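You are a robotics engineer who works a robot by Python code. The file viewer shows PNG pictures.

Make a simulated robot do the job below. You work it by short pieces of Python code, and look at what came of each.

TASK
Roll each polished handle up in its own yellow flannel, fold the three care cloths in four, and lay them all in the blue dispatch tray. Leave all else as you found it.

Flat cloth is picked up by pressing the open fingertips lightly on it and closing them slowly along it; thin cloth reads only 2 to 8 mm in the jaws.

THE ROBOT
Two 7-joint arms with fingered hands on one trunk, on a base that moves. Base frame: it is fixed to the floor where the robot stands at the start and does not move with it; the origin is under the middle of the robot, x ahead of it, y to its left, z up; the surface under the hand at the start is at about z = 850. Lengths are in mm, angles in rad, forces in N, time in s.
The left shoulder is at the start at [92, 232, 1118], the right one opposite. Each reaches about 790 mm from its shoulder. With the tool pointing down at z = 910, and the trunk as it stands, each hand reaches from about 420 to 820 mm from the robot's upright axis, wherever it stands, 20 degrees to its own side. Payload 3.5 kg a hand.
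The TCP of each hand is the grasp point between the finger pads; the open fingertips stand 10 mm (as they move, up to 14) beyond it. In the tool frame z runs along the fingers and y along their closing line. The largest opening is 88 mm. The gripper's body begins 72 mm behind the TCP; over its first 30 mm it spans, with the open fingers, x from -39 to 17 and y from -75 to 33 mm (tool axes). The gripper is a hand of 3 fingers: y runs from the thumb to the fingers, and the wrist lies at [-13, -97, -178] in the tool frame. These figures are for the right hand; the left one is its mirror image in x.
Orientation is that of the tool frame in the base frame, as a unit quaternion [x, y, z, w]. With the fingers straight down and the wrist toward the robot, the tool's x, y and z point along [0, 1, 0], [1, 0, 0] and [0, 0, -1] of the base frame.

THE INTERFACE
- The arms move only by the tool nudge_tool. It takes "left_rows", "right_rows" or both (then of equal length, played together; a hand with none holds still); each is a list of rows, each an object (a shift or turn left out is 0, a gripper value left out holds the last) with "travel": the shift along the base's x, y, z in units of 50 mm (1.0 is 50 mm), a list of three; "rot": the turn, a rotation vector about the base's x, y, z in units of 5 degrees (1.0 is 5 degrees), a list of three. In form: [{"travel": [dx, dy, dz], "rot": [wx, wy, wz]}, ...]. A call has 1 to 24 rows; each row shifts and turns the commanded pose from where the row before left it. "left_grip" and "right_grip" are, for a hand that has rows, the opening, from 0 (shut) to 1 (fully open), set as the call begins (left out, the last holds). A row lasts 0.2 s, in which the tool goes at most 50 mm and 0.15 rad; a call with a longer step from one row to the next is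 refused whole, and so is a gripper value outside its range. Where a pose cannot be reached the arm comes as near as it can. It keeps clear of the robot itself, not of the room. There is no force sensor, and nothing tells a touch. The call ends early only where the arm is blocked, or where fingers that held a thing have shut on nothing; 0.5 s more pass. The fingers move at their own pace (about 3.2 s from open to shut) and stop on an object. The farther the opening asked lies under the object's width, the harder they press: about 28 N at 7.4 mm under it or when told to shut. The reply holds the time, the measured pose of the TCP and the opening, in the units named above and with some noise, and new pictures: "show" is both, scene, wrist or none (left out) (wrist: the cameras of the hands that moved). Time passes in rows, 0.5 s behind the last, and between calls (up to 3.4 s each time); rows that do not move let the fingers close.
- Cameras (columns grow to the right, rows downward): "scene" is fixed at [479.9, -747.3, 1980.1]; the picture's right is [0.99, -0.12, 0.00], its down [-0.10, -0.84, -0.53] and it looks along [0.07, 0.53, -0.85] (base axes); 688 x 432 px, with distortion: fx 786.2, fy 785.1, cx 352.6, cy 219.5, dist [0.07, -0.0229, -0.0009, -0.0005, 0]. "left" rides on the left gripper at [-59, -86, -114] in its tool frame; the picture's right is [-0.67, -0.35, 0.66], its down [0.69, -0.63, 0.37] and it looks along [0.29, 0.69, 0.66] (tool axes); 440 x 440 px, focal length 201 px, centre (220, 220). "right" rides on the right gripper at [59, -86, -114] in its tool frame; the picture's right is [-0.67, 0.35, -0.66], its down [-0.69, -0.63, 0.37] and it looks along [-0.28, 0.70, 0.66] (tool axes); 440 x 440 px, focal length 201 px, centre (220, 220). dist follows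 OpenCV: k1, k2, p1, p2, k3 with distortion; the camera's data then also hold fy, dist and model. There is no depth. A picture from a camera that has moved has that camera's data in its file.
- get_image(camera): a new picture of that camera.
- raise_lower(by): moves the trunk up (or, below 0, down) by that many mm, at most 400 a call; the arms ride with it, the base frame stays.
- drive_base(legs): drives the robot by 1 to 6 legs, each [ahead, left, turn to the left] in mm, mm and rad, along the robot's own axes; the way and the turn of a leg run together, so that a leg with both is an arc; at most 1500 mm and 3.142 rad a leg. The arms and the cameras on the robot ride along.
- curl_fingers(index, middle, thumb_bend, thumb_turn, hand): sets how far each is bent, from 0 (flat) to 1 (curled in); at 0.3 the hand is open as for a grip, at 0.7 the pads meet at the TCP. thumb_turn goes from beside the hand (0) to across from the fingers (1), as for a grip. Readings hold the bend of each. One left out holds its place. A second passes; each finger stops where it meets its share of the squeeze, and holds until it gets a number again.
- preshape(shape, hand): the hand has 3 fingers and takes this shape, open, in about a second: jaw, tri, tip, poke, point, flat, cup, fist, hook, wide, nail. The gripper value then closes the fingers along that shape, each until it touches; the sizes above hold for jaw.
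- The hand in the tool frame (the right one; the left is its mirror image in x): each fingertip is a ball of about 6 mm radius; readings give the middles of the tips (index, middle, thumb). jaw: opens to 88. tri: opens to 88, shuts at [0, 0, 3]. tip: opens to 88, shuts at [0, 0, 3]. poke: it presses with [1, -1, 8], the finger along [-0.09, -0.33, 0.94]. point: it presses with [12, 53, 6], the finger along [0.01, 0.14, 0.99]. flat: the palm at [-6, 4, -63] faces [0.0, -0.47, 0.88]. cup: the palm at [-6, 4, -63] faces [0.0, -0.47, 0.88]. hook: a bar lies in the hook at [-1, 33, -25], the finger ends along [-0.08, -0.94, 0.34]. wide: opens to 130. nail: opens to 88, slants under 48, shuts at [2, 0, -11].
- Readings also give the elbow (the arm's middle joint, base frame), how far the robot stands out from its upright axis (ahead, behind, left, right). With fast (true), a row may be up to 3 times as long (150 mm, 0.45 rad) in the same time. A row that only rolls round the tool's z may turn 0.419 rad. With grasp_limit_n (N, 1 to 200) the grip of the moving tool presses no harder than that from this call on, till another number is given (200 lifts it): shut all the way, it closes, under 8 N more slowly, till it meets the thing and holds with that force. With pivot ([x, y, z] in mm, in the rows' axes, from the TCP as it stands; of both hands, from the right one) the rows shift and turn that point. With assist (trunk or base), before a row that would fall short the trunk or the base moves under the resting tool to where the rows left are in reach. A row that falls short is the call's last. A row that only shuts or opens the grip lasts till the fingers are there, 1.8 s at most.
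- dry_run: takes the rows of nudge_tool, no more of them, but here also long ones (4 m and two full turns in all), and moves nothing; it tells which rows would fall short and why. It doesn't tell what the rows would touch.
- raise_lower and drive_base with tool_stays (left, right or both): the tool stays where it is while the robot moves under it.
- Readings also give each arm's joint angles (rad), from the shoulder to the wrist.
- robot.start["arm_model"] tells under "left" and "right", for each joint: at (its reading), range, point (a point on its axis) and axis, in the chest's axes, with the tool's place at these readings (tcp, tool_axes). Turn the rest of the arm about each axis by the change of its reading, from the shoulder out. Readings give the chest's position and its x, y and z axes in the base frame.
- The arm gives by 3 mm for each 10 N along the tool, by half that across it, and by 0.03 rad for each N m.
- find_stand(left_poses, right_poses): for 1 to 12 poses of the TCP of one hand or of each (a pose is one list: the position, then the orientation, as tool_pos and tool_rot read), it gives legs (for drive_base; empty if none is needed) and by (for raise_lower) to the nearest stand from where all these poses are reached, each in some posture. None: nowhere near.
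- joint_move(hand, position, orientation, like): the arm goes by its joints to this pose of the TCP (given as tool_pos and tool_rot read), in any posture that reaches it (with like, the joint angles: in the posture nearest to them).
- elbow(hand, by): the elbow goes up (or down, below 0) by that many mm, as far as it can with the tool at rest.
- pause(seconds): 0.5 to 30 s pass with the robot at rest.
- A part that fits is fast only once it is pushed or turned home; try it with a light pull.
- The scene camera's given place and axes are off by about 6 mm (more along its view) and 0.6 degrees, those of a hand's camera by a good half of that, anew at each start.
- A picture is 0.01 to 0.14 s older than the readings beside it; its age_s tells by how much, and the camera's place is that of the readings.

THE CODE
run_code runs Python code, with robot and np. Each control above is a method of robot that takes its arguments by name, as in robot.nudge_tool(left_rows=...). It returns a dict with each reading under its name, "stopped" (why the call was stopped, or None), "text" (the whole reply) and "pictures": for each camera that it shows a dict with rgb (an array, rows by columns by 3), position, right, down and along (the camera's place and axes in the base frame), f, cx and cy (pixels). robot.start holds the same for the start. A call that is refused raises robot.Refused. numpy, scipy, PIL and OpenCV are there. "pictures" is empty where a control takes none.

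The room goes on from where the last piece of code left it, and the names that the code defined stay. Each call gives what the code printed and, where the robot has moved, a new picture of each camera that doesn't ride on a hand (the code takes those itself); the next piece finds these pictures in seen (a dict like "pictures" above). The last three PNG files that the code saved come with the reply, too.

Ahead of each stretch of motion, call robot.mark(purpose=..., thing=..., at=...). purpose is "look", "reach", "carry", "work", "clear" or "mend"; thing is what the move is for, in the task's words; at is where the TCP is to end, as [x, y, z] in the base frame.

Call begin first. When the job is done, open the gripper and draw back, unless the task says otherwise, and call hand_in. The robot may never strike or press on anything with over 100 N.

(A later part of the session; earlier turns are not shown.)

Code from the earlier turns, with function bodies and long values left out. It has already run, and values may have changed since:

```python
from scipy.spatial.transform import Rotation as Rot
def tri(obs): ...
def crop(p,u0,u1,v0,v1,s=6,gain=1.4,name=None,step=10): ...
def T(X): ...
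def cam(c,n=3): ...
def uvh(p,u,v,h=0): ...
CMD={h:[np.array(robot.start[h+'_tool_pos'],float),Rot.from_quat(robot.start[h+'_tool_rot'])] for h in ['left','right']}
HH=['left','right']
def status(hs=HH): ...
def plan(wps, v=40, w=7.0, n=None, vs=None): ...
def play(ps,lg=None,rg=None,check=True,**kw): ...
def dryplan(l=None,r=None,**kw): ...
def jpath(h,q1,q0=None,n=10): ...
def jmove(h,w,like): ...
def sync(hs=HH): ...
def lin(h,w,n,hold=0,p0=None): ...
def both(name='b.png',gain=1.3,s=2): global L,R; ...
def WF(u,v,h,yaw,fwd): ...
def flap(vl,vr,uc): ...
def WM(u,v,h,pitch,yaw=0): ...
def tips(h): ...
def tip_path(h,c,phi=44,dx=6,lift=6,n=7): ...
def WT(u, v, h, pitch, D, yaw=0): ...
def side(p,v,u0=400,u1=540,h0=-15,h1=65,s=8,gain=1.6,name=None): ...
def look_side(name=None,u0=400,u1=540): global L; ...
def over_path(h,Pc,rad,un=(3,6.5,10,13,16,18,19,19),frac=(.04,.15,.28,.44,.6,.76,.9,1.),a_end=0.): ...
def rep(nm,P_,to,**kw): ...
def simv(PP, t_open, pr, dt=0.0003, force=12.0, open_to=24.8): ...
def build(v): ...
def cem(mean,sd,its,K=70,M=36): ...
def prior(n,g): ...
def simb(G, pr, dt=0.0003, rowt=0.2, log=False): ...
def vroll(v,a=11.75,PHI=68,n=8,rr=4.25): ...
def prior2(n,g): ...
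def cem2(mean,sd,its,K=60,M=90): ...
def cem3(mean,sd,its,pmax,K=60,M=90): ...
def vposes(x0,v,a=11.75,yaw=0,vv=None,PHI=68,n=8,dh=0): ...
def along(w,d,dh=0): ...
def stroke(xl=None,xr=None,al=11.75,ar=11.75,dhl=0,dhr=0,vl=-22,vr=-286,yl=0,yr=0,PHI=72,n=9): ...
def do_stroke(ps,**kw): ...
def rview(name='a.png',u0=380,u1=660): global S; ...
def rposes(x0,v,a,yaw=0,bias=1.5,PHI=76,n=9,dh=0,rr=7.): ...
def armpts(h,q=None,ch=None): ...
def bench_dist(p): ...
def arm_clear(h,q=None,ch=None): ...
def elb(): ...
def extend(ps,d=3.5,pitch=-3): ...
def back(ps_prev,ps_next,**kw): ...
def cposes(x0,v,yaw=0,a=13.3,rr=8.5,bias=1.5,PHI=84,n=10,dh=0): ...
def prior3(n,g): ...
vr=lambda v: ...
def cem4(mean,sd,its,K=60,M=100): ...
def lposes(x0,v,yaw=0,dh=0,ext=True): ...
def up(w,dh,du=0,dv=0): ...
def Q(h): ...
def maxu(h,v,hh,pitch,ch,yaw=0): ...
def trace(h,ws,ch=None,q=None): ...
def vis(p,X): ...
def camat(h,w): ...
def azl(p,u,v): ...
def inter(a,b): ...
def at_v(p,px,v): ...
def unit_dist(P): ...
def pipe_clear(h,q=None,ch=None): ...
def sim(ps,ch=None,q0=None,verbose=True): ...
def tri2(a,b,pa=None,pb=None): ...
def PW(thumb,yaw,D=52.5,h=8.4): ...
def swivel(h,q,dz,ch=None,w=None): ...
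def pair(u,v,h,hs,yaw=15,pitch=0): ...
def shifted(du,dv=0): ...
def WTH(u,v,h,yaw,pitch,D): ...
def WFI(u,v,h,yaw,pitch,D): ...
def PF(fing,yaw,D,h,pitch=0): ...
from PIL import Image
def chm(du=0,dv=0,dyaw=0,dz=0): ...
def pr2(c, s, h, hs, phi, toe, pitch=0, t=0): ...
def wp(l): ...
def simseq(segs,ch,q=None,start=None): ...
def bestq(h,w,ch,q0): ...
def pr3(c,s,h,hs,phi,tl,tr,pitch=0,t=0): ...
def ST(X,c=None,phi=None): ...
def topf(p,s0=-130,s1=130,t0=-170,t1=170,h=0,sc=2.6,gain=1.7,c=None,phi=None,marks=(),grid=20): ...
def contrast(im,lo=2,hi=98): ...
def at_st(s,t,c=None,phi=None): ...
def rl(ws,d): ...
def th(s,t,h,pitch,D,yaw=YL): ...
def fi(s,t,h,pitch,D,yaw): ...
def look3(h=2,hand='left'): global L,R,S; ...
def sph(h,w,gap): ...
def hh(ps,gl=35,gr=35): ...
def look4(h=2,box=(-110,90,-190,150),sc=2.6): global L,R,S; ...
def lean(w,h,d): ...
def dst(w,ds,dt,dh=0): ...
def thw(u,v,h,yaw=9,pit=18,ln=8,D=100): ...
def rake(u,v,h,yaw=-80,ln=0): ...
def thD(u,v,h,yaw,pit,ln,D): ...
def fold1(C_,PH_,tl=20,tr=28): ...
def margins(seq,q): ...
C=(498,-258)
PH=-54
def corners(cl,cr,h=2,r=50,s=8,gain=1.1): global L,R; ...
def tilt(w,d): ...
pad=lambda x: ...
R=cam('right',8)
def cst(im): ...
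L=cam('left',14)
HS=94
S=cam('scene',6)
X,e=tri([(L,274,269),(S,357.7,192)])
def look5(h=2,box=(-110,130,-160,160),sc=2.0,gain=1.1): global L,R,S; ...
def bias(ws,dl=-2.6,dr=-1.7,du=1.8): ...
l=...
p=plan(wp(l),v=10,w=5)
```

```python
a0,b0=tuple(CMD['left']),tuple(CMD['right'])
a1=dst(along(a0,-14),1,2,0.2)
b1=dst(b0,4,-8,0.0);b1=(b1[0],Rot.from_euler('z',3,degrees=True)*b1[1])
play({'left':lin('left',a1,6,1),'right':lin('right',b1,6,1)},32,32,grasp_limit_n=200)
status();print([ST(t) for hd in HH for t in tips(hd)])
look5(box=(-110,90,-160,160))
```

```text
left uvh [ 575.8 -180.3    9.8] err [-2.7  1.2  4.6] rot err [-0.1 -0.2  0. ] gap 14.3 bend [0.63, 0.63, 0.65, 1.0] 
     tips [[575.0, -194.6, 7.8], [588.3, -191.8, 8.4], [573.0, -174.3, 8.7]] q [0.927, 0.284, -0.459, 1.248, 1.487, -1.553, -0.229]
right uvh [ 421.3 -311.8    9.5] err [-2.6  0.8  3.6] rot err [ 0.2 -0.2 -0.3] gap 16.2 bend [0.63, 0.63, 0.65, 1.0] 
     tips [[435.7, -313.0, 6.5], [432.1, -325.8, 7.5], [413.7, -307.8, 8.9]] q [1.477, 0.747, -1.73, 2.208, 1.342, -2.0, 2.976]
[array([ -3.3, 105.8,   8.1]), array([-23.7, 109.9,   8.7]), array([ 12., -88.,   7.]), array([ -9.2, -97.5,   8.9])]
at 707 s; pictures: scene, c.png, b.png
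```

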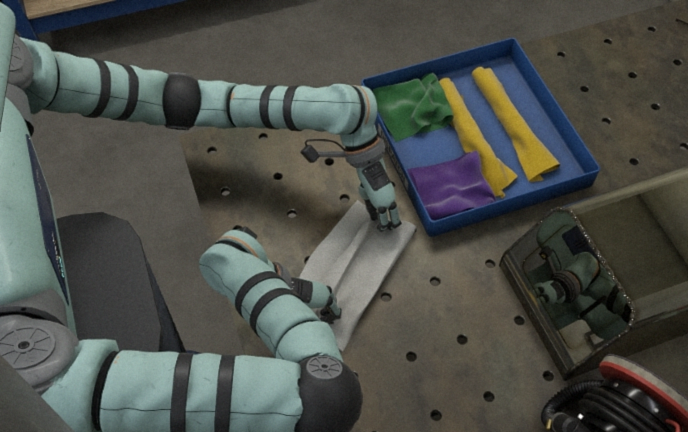

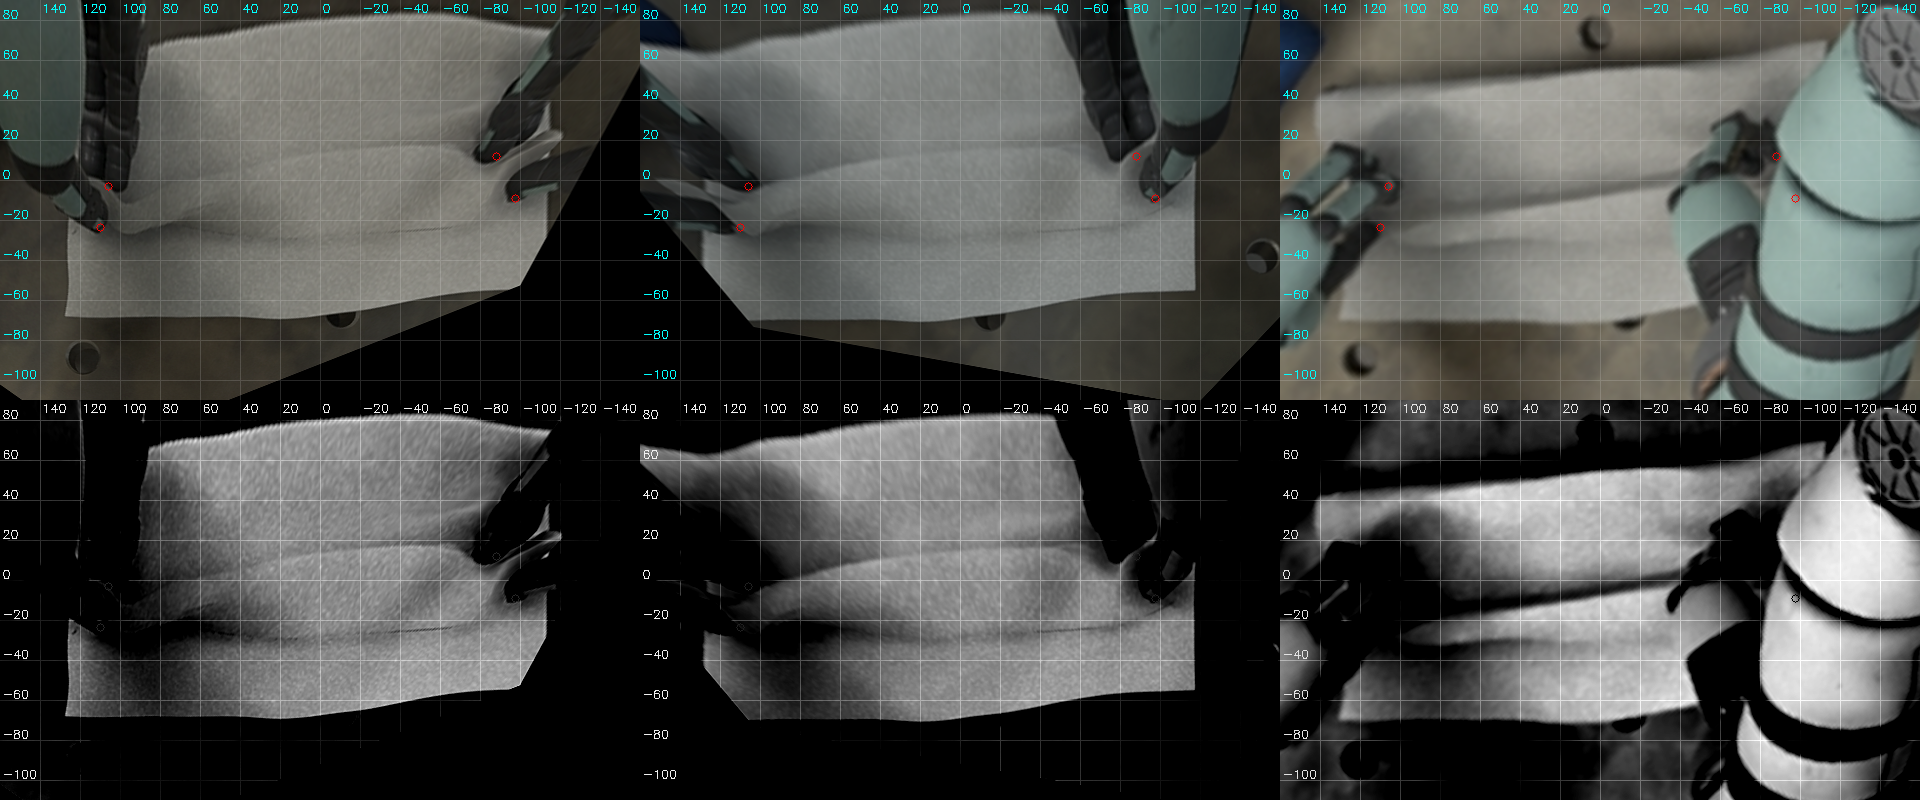

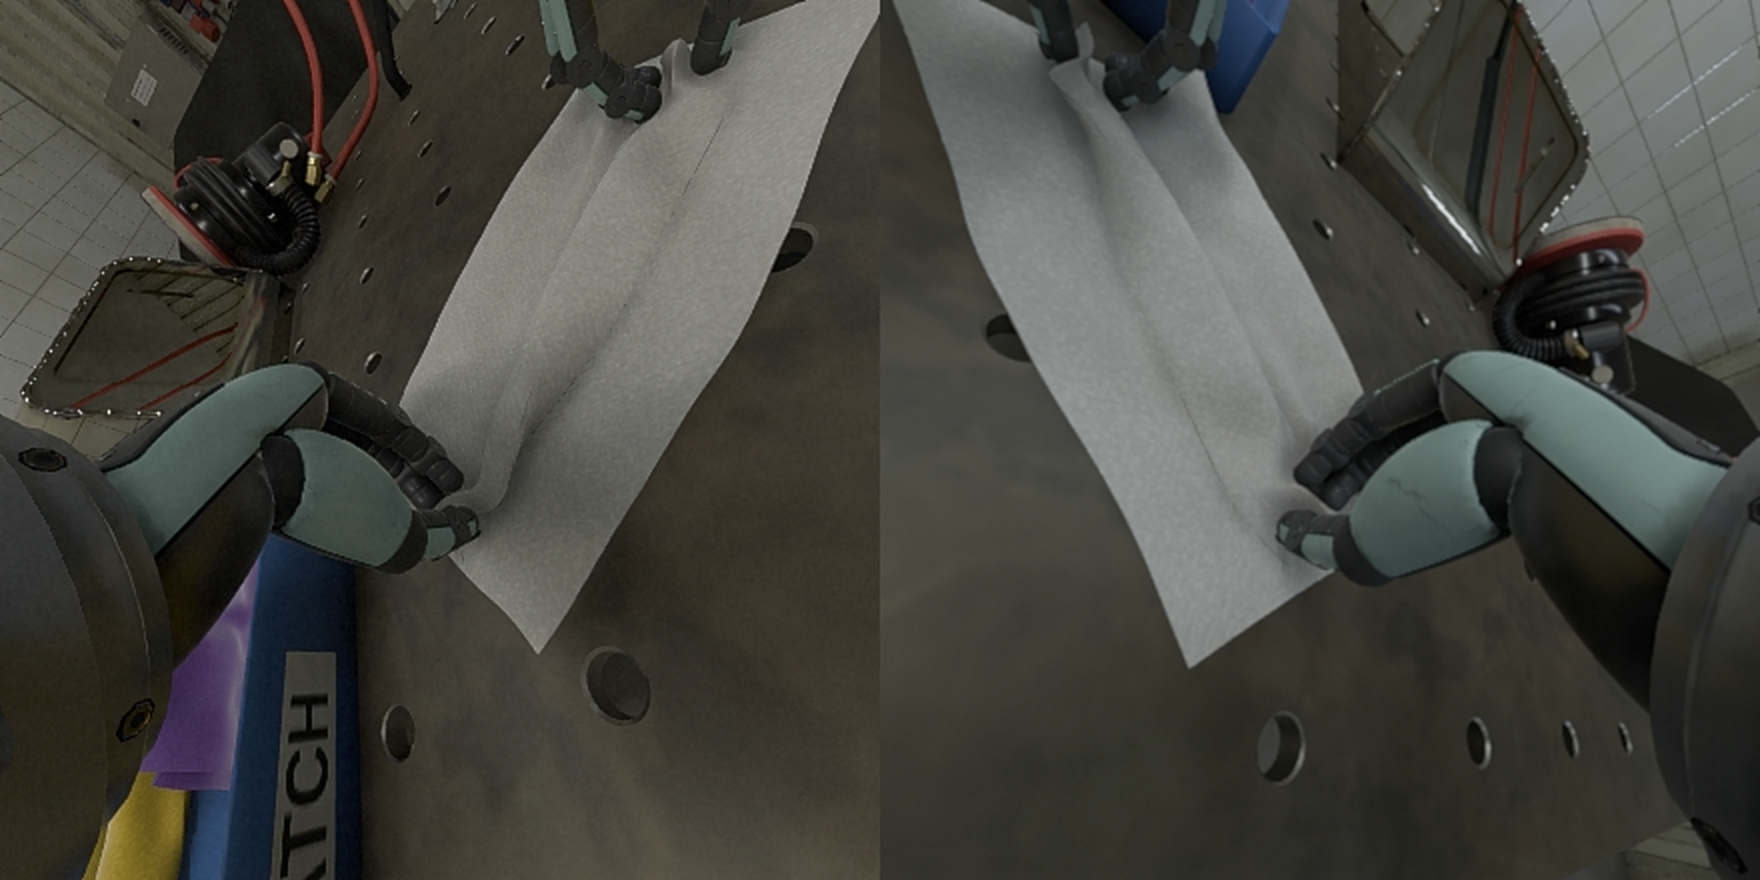

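```python
L=cam('left',12);R=cam('right',12)
a=crop(L,190,300,200,320,s=7,gain=1.0);b=crop(R,60,150,0,90,s=9,gain=1.0)
c_=crop(R,140,250,200,320,s=7,gain=1.0);d=crop(L,300,390,0,90,s=9,gain=1.0)
def nz(x):
    g=x.astype(float);lo,hi=np.percentile(g,[1,99.5]);return np.clip((g-lo)/(hi-lo)*255,0,255).astype(np.uint8)
def hs_(ims):
    H=max(i.shape[0] for i in ims);return np.hstack([np.pad(i,((0,H-i.shape[0]),(0,0),(0,0))) for i in ims])
Image.fromarray(hs_([nz(a),nz(b)])).save('a.png');Image.fromarray(hs_([nz(c_),nz(d)])).save('b2.png')
```

```text
at 707 s; pictures: a.png, b2.png
```

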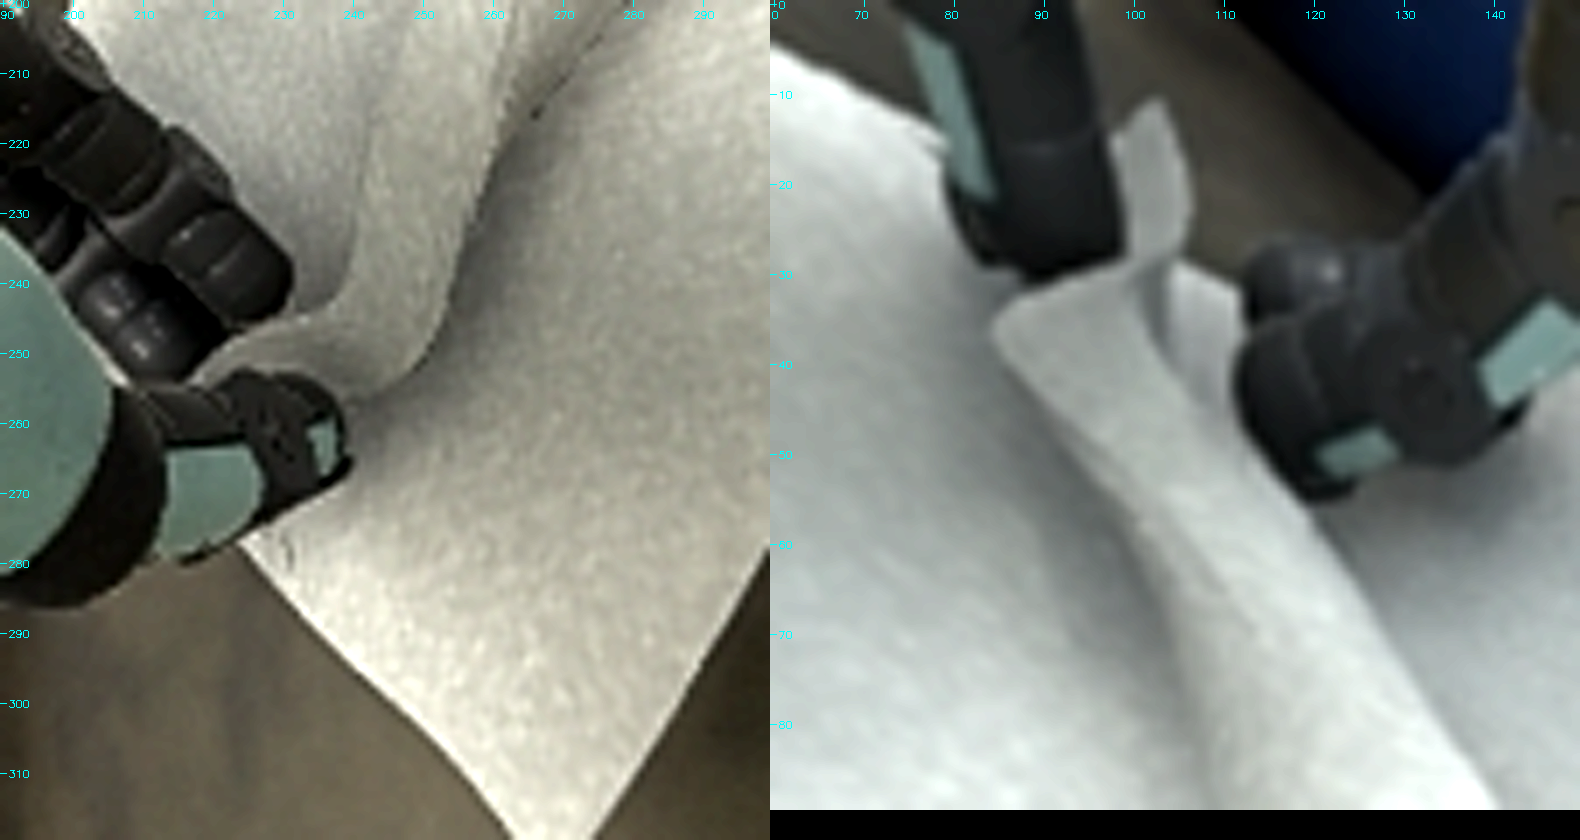

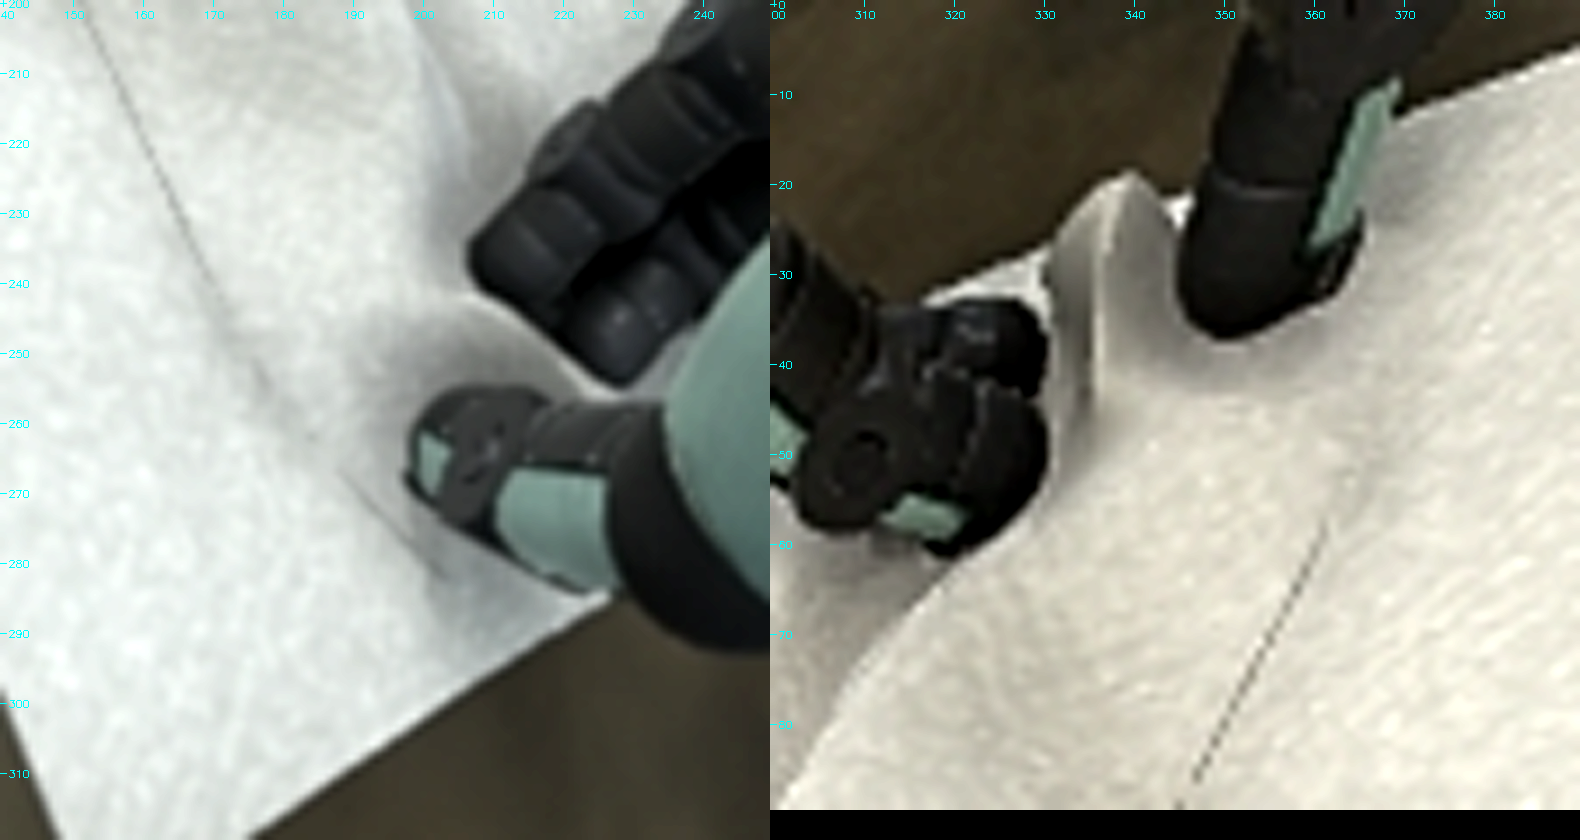

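```python
mk_=[ST(t)[:2] for hd in HH for t in tips(hd)]
a=topf(L,s0=-75,s1=25,t0=55,t1=145,h=3,sc=9,gain=1.0,marks=mk_,grid=10)
b=topf(R,s0=-70,s1=30,t0=-135,t1=-45,h=3,sc=9,gain=1.0,marks=mk_,grid=10)
Image.fromarray(hs_([nz(a),nz(b)])).save('c.png')
print('left corner',ST(uvh(L,231,281,3)),'right corner',ST(uvh(R,203,282,3)))
print('left hem peak',ST(tri2((250,250),(84,36))[0]),tri2((250,250),(84,36))[1])
```

```text
left corner [-27.4 123.6   3. ] right corner [ -11.6 -106.3    3. ]
left hem peak [-31.   96.    7.2] 0.0
at 707 s; pictures: c.png
```

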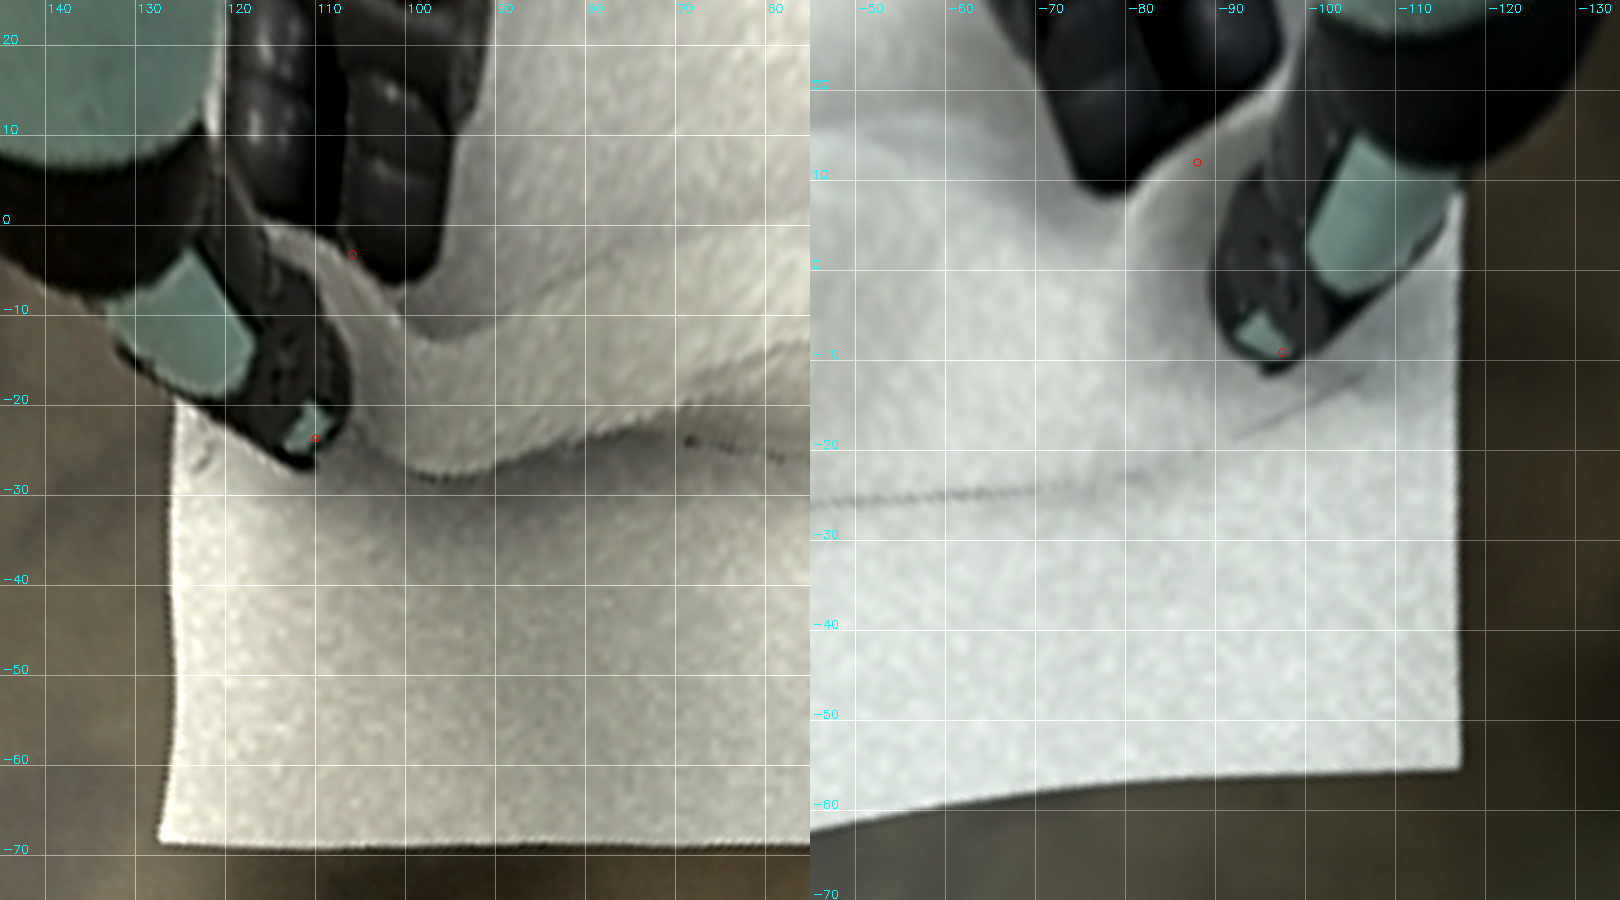

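```python
def thb(hd,s,t,h,pitch,yaw,D=45):
    w=WTH(*at_st(s,t),h,yaw,pitch,D)
    return up(w,-2.6,2.0,-1.2) if hd=='left' else up(w,-1.7,1.8,-0.6)
a=[thb('left',-22,113,15,9,-72,40),thb('left',-15,116.5,13,15,-70),thb('left',-15,116.5,6.4,16,-70)]
b=[thb('right',-10,-97.5,6.6,5,-12,36),thb('right',-12,-98,6.6,11,0,43),thb('right',-14,-98.5,6.6,14,6)]
p=plan({'left':a,'right':b},v=6,w=5);sim(p);print(len(p['left']))
sim({'right':lin('right',thb('right',-37,-103,6.6,14,10),5,p0=b[-1])},q0={'right':sim({'right':p['right']},verbose=False)['right']})
```

```text
left 9 err 0 margin 0.65 bench 114 pipe 724 dq 0.05 q [ 0.85  0.24 -0.37  1.21  1.49 -1.3  -0.44] elbow [300.  64. 118.]
right 9 err 0 margin 0.10 bench 162 pipe 202 dq 0.11 q [ 1.25  0.88 -1.67  2.3   0.68 -1.76  2.41] elbow [ 328. -598.  260.]
9
right 5 err 0 margin 0.18 bench 162 pipe 202 dq 0.02 q [ 1.15  0.85 -1.58  2.33  0.64 -1.79  2.31] elbow [ 320. -598.  233.]
at 707 s; pictures: none, as the robot has not moved
```

```python
robot.mark(purpose='mend',thing='white care cloth (draw the top hem out)',at=[float(x) for x in a[-1][0]])
play(p)
status();print([ST(t) for hd in HH for t in tips(hd)])
def tabs():
    global L,R
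    L=cam('left',10);R=cam('right',10)
    mk_=[ST(t)[:2] for hd in HH for t in tips(hd)]
    a=topf(L,s0=-85,s1=25,t0=45,t1=145,h=3,sc=8,gain=1.0,marks=mk_,grid=10)
    b=topf(R,s0=-80,s1=30,t0=-135,t1=-35,h=3,sc=8,gain=1.0,marks=mk_,grid=10)
    Image.fromarray(hs_([nz(a),nz(b)])).save('c.png');both('b.png',gain=1.1)
tabs()
```

```text
left uvh [ 590.5 -196.7   16.7] err [-2.1  1.6  4.3] rot err [ 0.2 -0.2  0.2] gap 30.7 bend [0.56, 0.56, 0.56, 1.0] 
     tips [[593.1, -219.0, 19.5], [607.3, -214.6, 19.3], [583.3, -177.3, 8.8]] q [0.834, 0.248, -0.349, 1.264, 1.477, -1.326, -0.408]
right uvh [ 430.5 -302.5   16.1] err [-2.5  0.5  3.3] rot err [ 0.1 -0.1  0.1] gap 33.8 bend [0.55, 0.55, 0.51, 1.0] 
     tips [[451.8, -295.4, 17.7], [453.2, -308.5, 17.7], [406.7, -305.1, 7.3]] q [1.424, 0.855, -1.838, 2.321, 0.712, -1.761, 2.567]
[array([ 26.8, 106.9,  19.4]), array([-15.2, 116.4,   8.8]), array([  8.8, -62.6,  17.7]), array([ -15.5, -101.5,    7.3])]
at 709 s; pictures: scene, c.png, b.png
```

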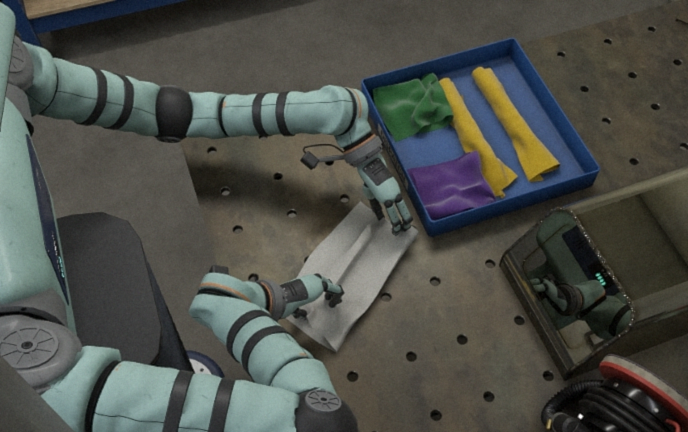

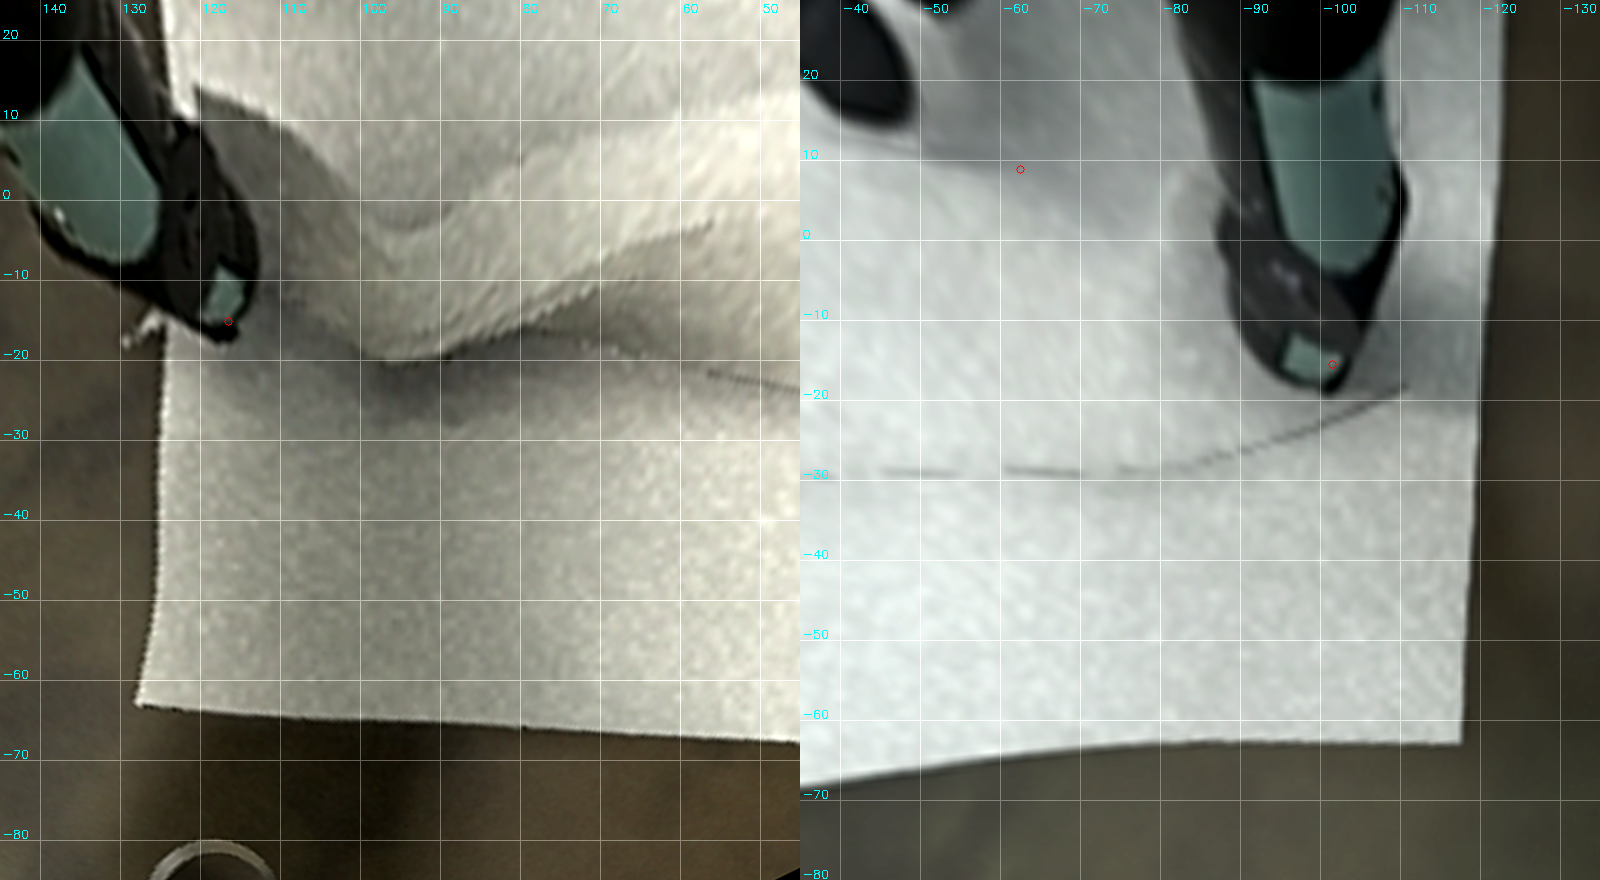

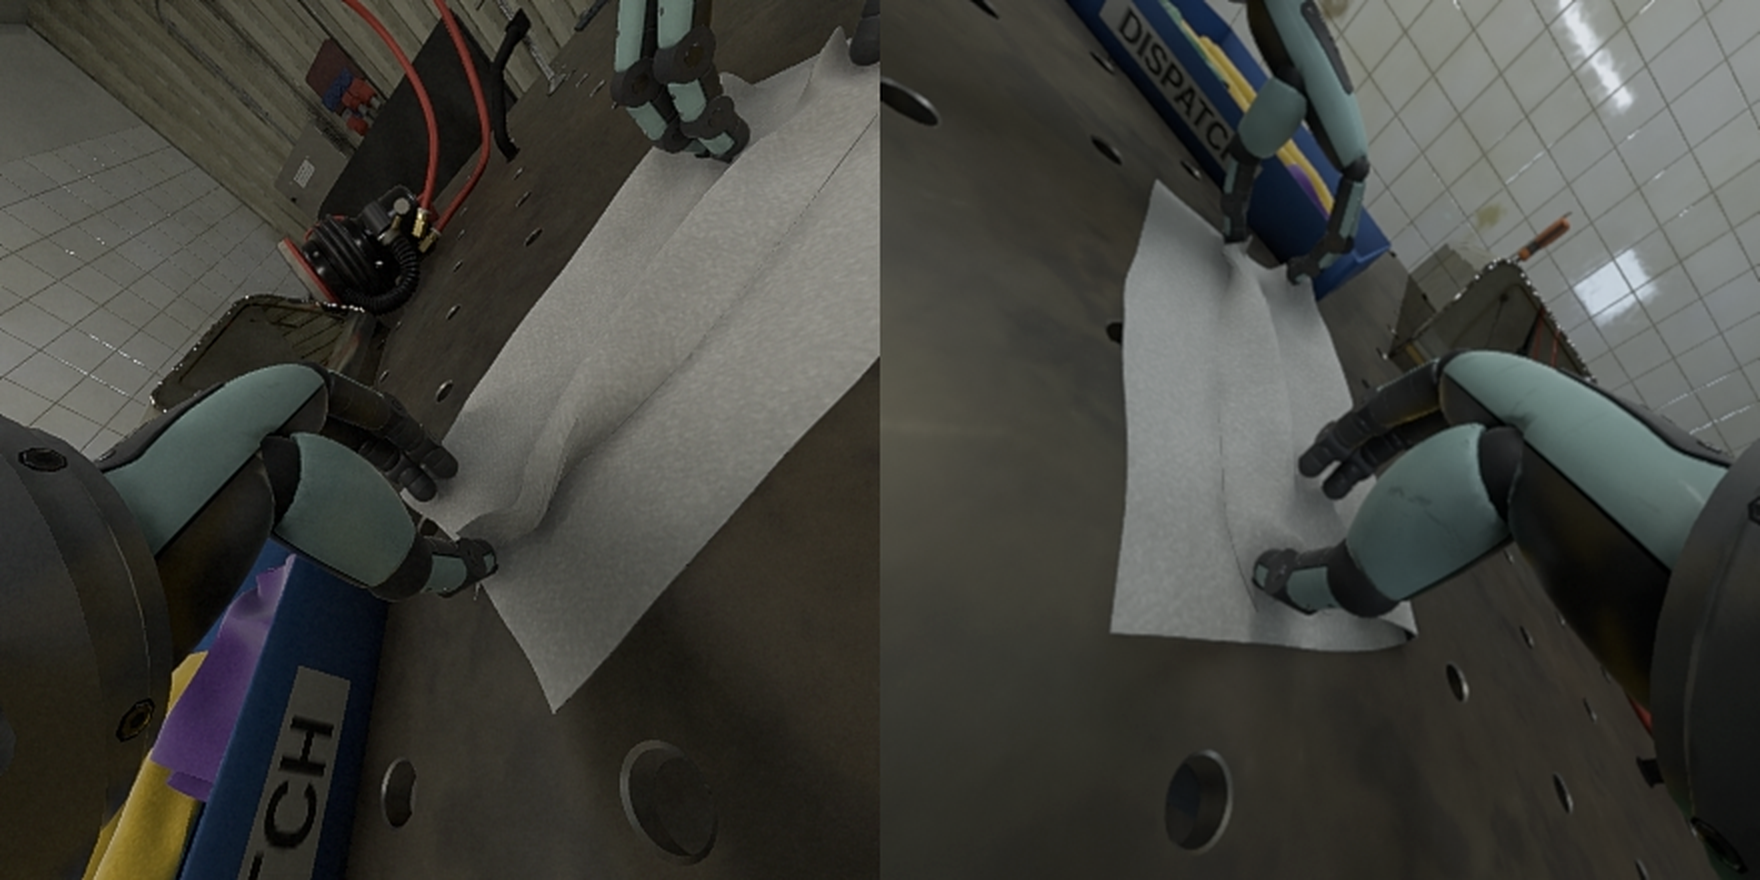

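```python
def fib(hd,s,t,h,pitch,yaw,D=45):
    w=WFI(*at_st(s,t),h,yaw,pitch,D)
    return up(w,-2.6,2.0,-1.2) if hd=='left' else up(w,-1.7,1.8,-0.6)
a=[fib('left',28,107,26,8,-70),fib('left',28,108,16,-10,-68),fib('left',22,108,11,-20,-66)]
b=[fib('right',14,-68,26,4,-2),fib('right',26,-85,17,-10,-16),fib('right',22,-90,11,-20,-24)]
p=plan({'left':a,'right':b},v=12,w=6);q=sim(p);print(len(p['left']))
robot.mark(purpose='mend',thing='white care cloth (brush the top hem out)',at=[float(x) for x in a[-1][0]])
play(p)
status();print([ST(t) for hd in HH for t in tips(hd)])
tabs()
```

```text
left 9 err 0 margin 0.56 bench 119 pipe 671 dq 0.08 q [ 1.22  0.16 -0.62  0.87  1.42 -1.72  0.05] elbow [356.   2. 204.]
right 9 err 0 margin 0.22 bench 173 pipe 211 dq 0.14 q [ 1.42  0.91 -1.55  2.09  1.56 -1.66  2.49] elbow [ 343. -589.  310.]
9
left uvh [ 590.5 -193.8   21.3] err [-1.5  1.1  2.9] rot err [-0.1  0.   0. ] gap 31.7 bend [0.56, 0.56, 0.55, 1.0] 
     tips [[593.7, -213.7, 10.8], [607.3, -208.0, 10.2], [581.7, -174.3, 27.0]] q [1.197, 0.168, -0.599, 0.934, 1.419, -1.766, 0.093]
right uvh [ 419.7 -320.3   21.9] err [-1.7  0.7  2.6] rot err [-0.  -0.  -0.2] gap 31.4 bend [0.55, 0.55, 0.55, 1.0] 
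     tips [[439.0, -323.8, 10.9], [433.6, -335.8, 10.9], [399.6, -310.7, 27.7]] q [1.536, 0.906, -1.663, 2.112, 1.562, -1.569, 2.527]
[array([ 22.1, 110.6,  10.5]), array([-18.5, 116.9,  27. ]), array([ 21.8, -92.1,  10.9]), array([ -15.2, -110.6,   27.7])]
at 711 s; pictures: scene, c.png, b.png
```

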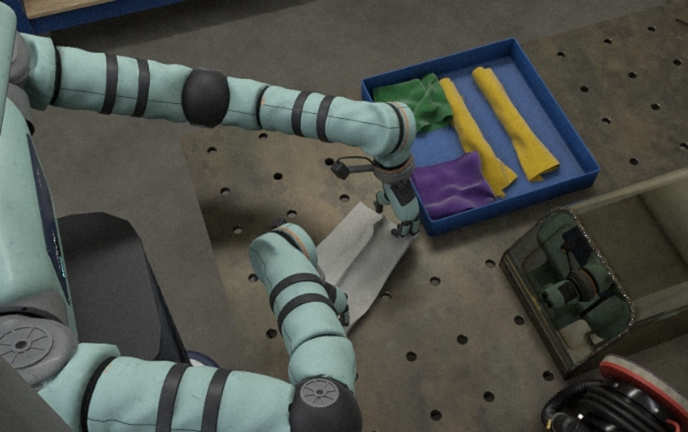

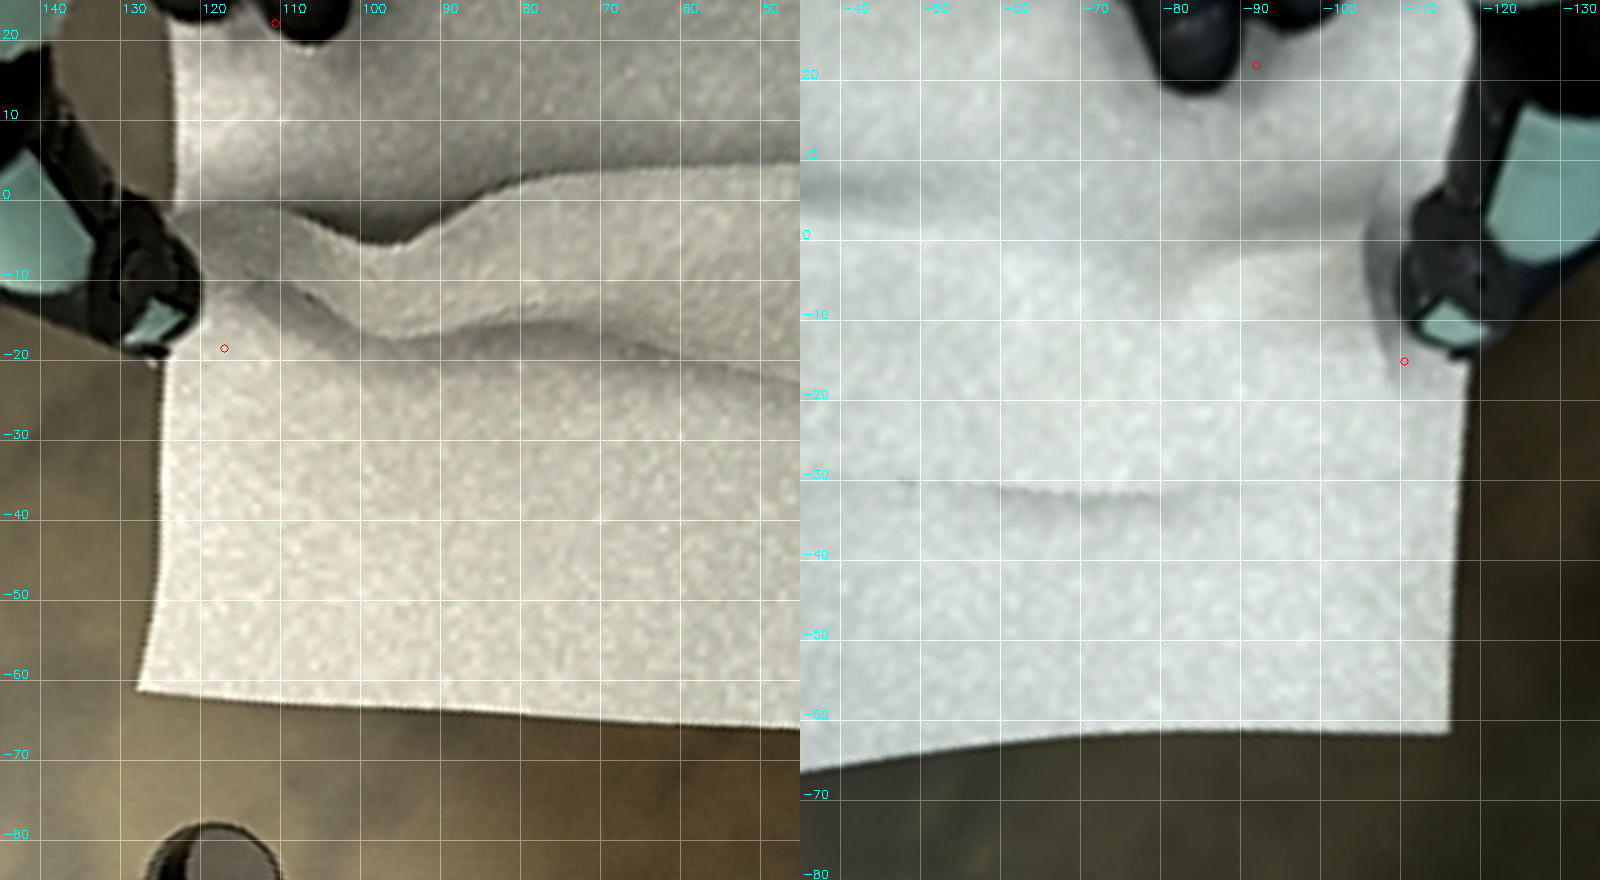

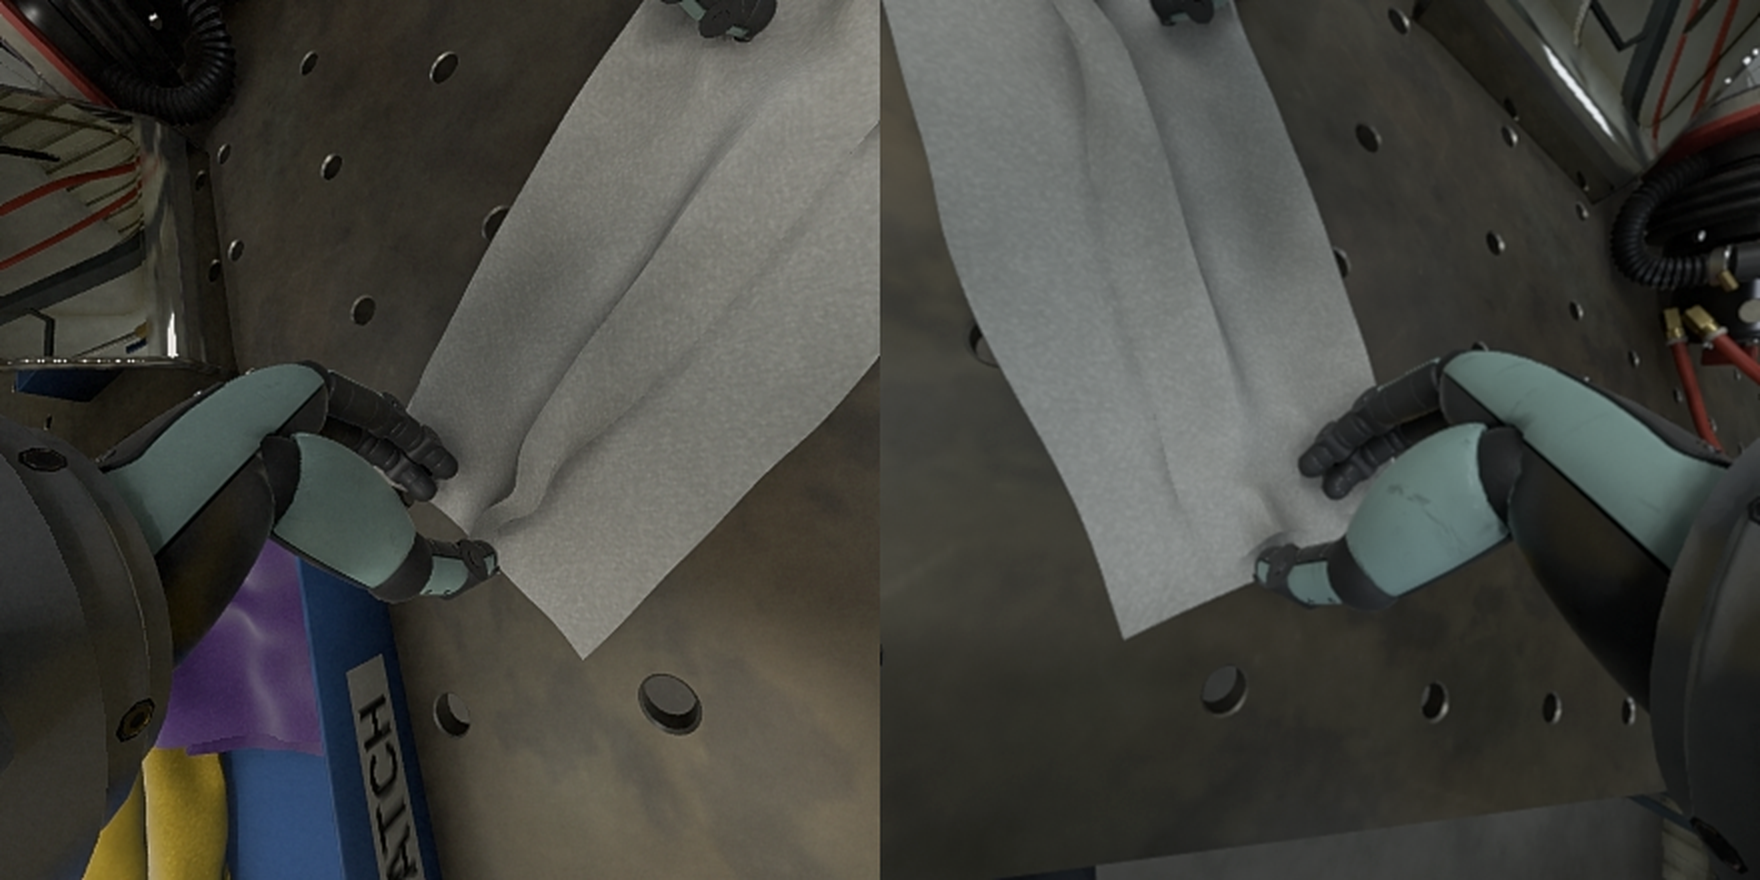

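```python
a=[fib('left',-20,107,10.8,-20,-66)]
b=[fib('right',-12,-90,10.6,-20,-23)]
p=plan({'left':a,'right':b},v=9);sim(p)
play(p)
status();print([ST(t) for hd in HH for t in tips(hd)])
tabs()
```

```text
left 6 err 0 margin 0.57 bench 176 pipe 673 dq 0.06 q [ 1.09  0.28 -0.63  1.16  1.48 -1.83  0.19] elbow [344.  49. 176.]
right 6 err 0 margin 0.39 bench 219 pipe 221 dq 0.02 q [ 1.53  0.82 -1.65  2.12  1.57 -1.62  2.61] elbow [ 360. -560.  327.]
left uvh [ 564.6 -160.5   21. ] err [-2.   1.1  2.8] rot err [-0.2 -0.1 -0. ] gap 31.7 bend [0.56, 0.56, 0.55, 1.0] 
     tips [[567.7, -180.3, 10.5], [581.4, -174.7, 9.9], [555.8, -140.9, 26.7]] q [1.07, 0.281, -0.597, 1.208, 1.48, -1.88, 0.213]
right uvh [ 399.1 -293.3   20.8] err [-2.1  0.5  1.9] rot err [-0.  -0.  -0.3] gap 31.4 bend [0.55, 0.55, 0.55, 1.0] 
     tips [[418.6, -296.5, 9.8], [413.4, -308.6, 9.8], [378.9, -284.0, 26.5]] q [1.56, 0.82, -1.677, 2.142, 1.573, -1.609, 2.637]
[array([-20.1, 109.3,  10.2]), array([-60.8, 115.6,  26.7]), array([-12.2, -92.5,   9.8]), array([ -49. , -111.6,   26.5])]
at 713 s; pictures: scene, c.png, b.png
```

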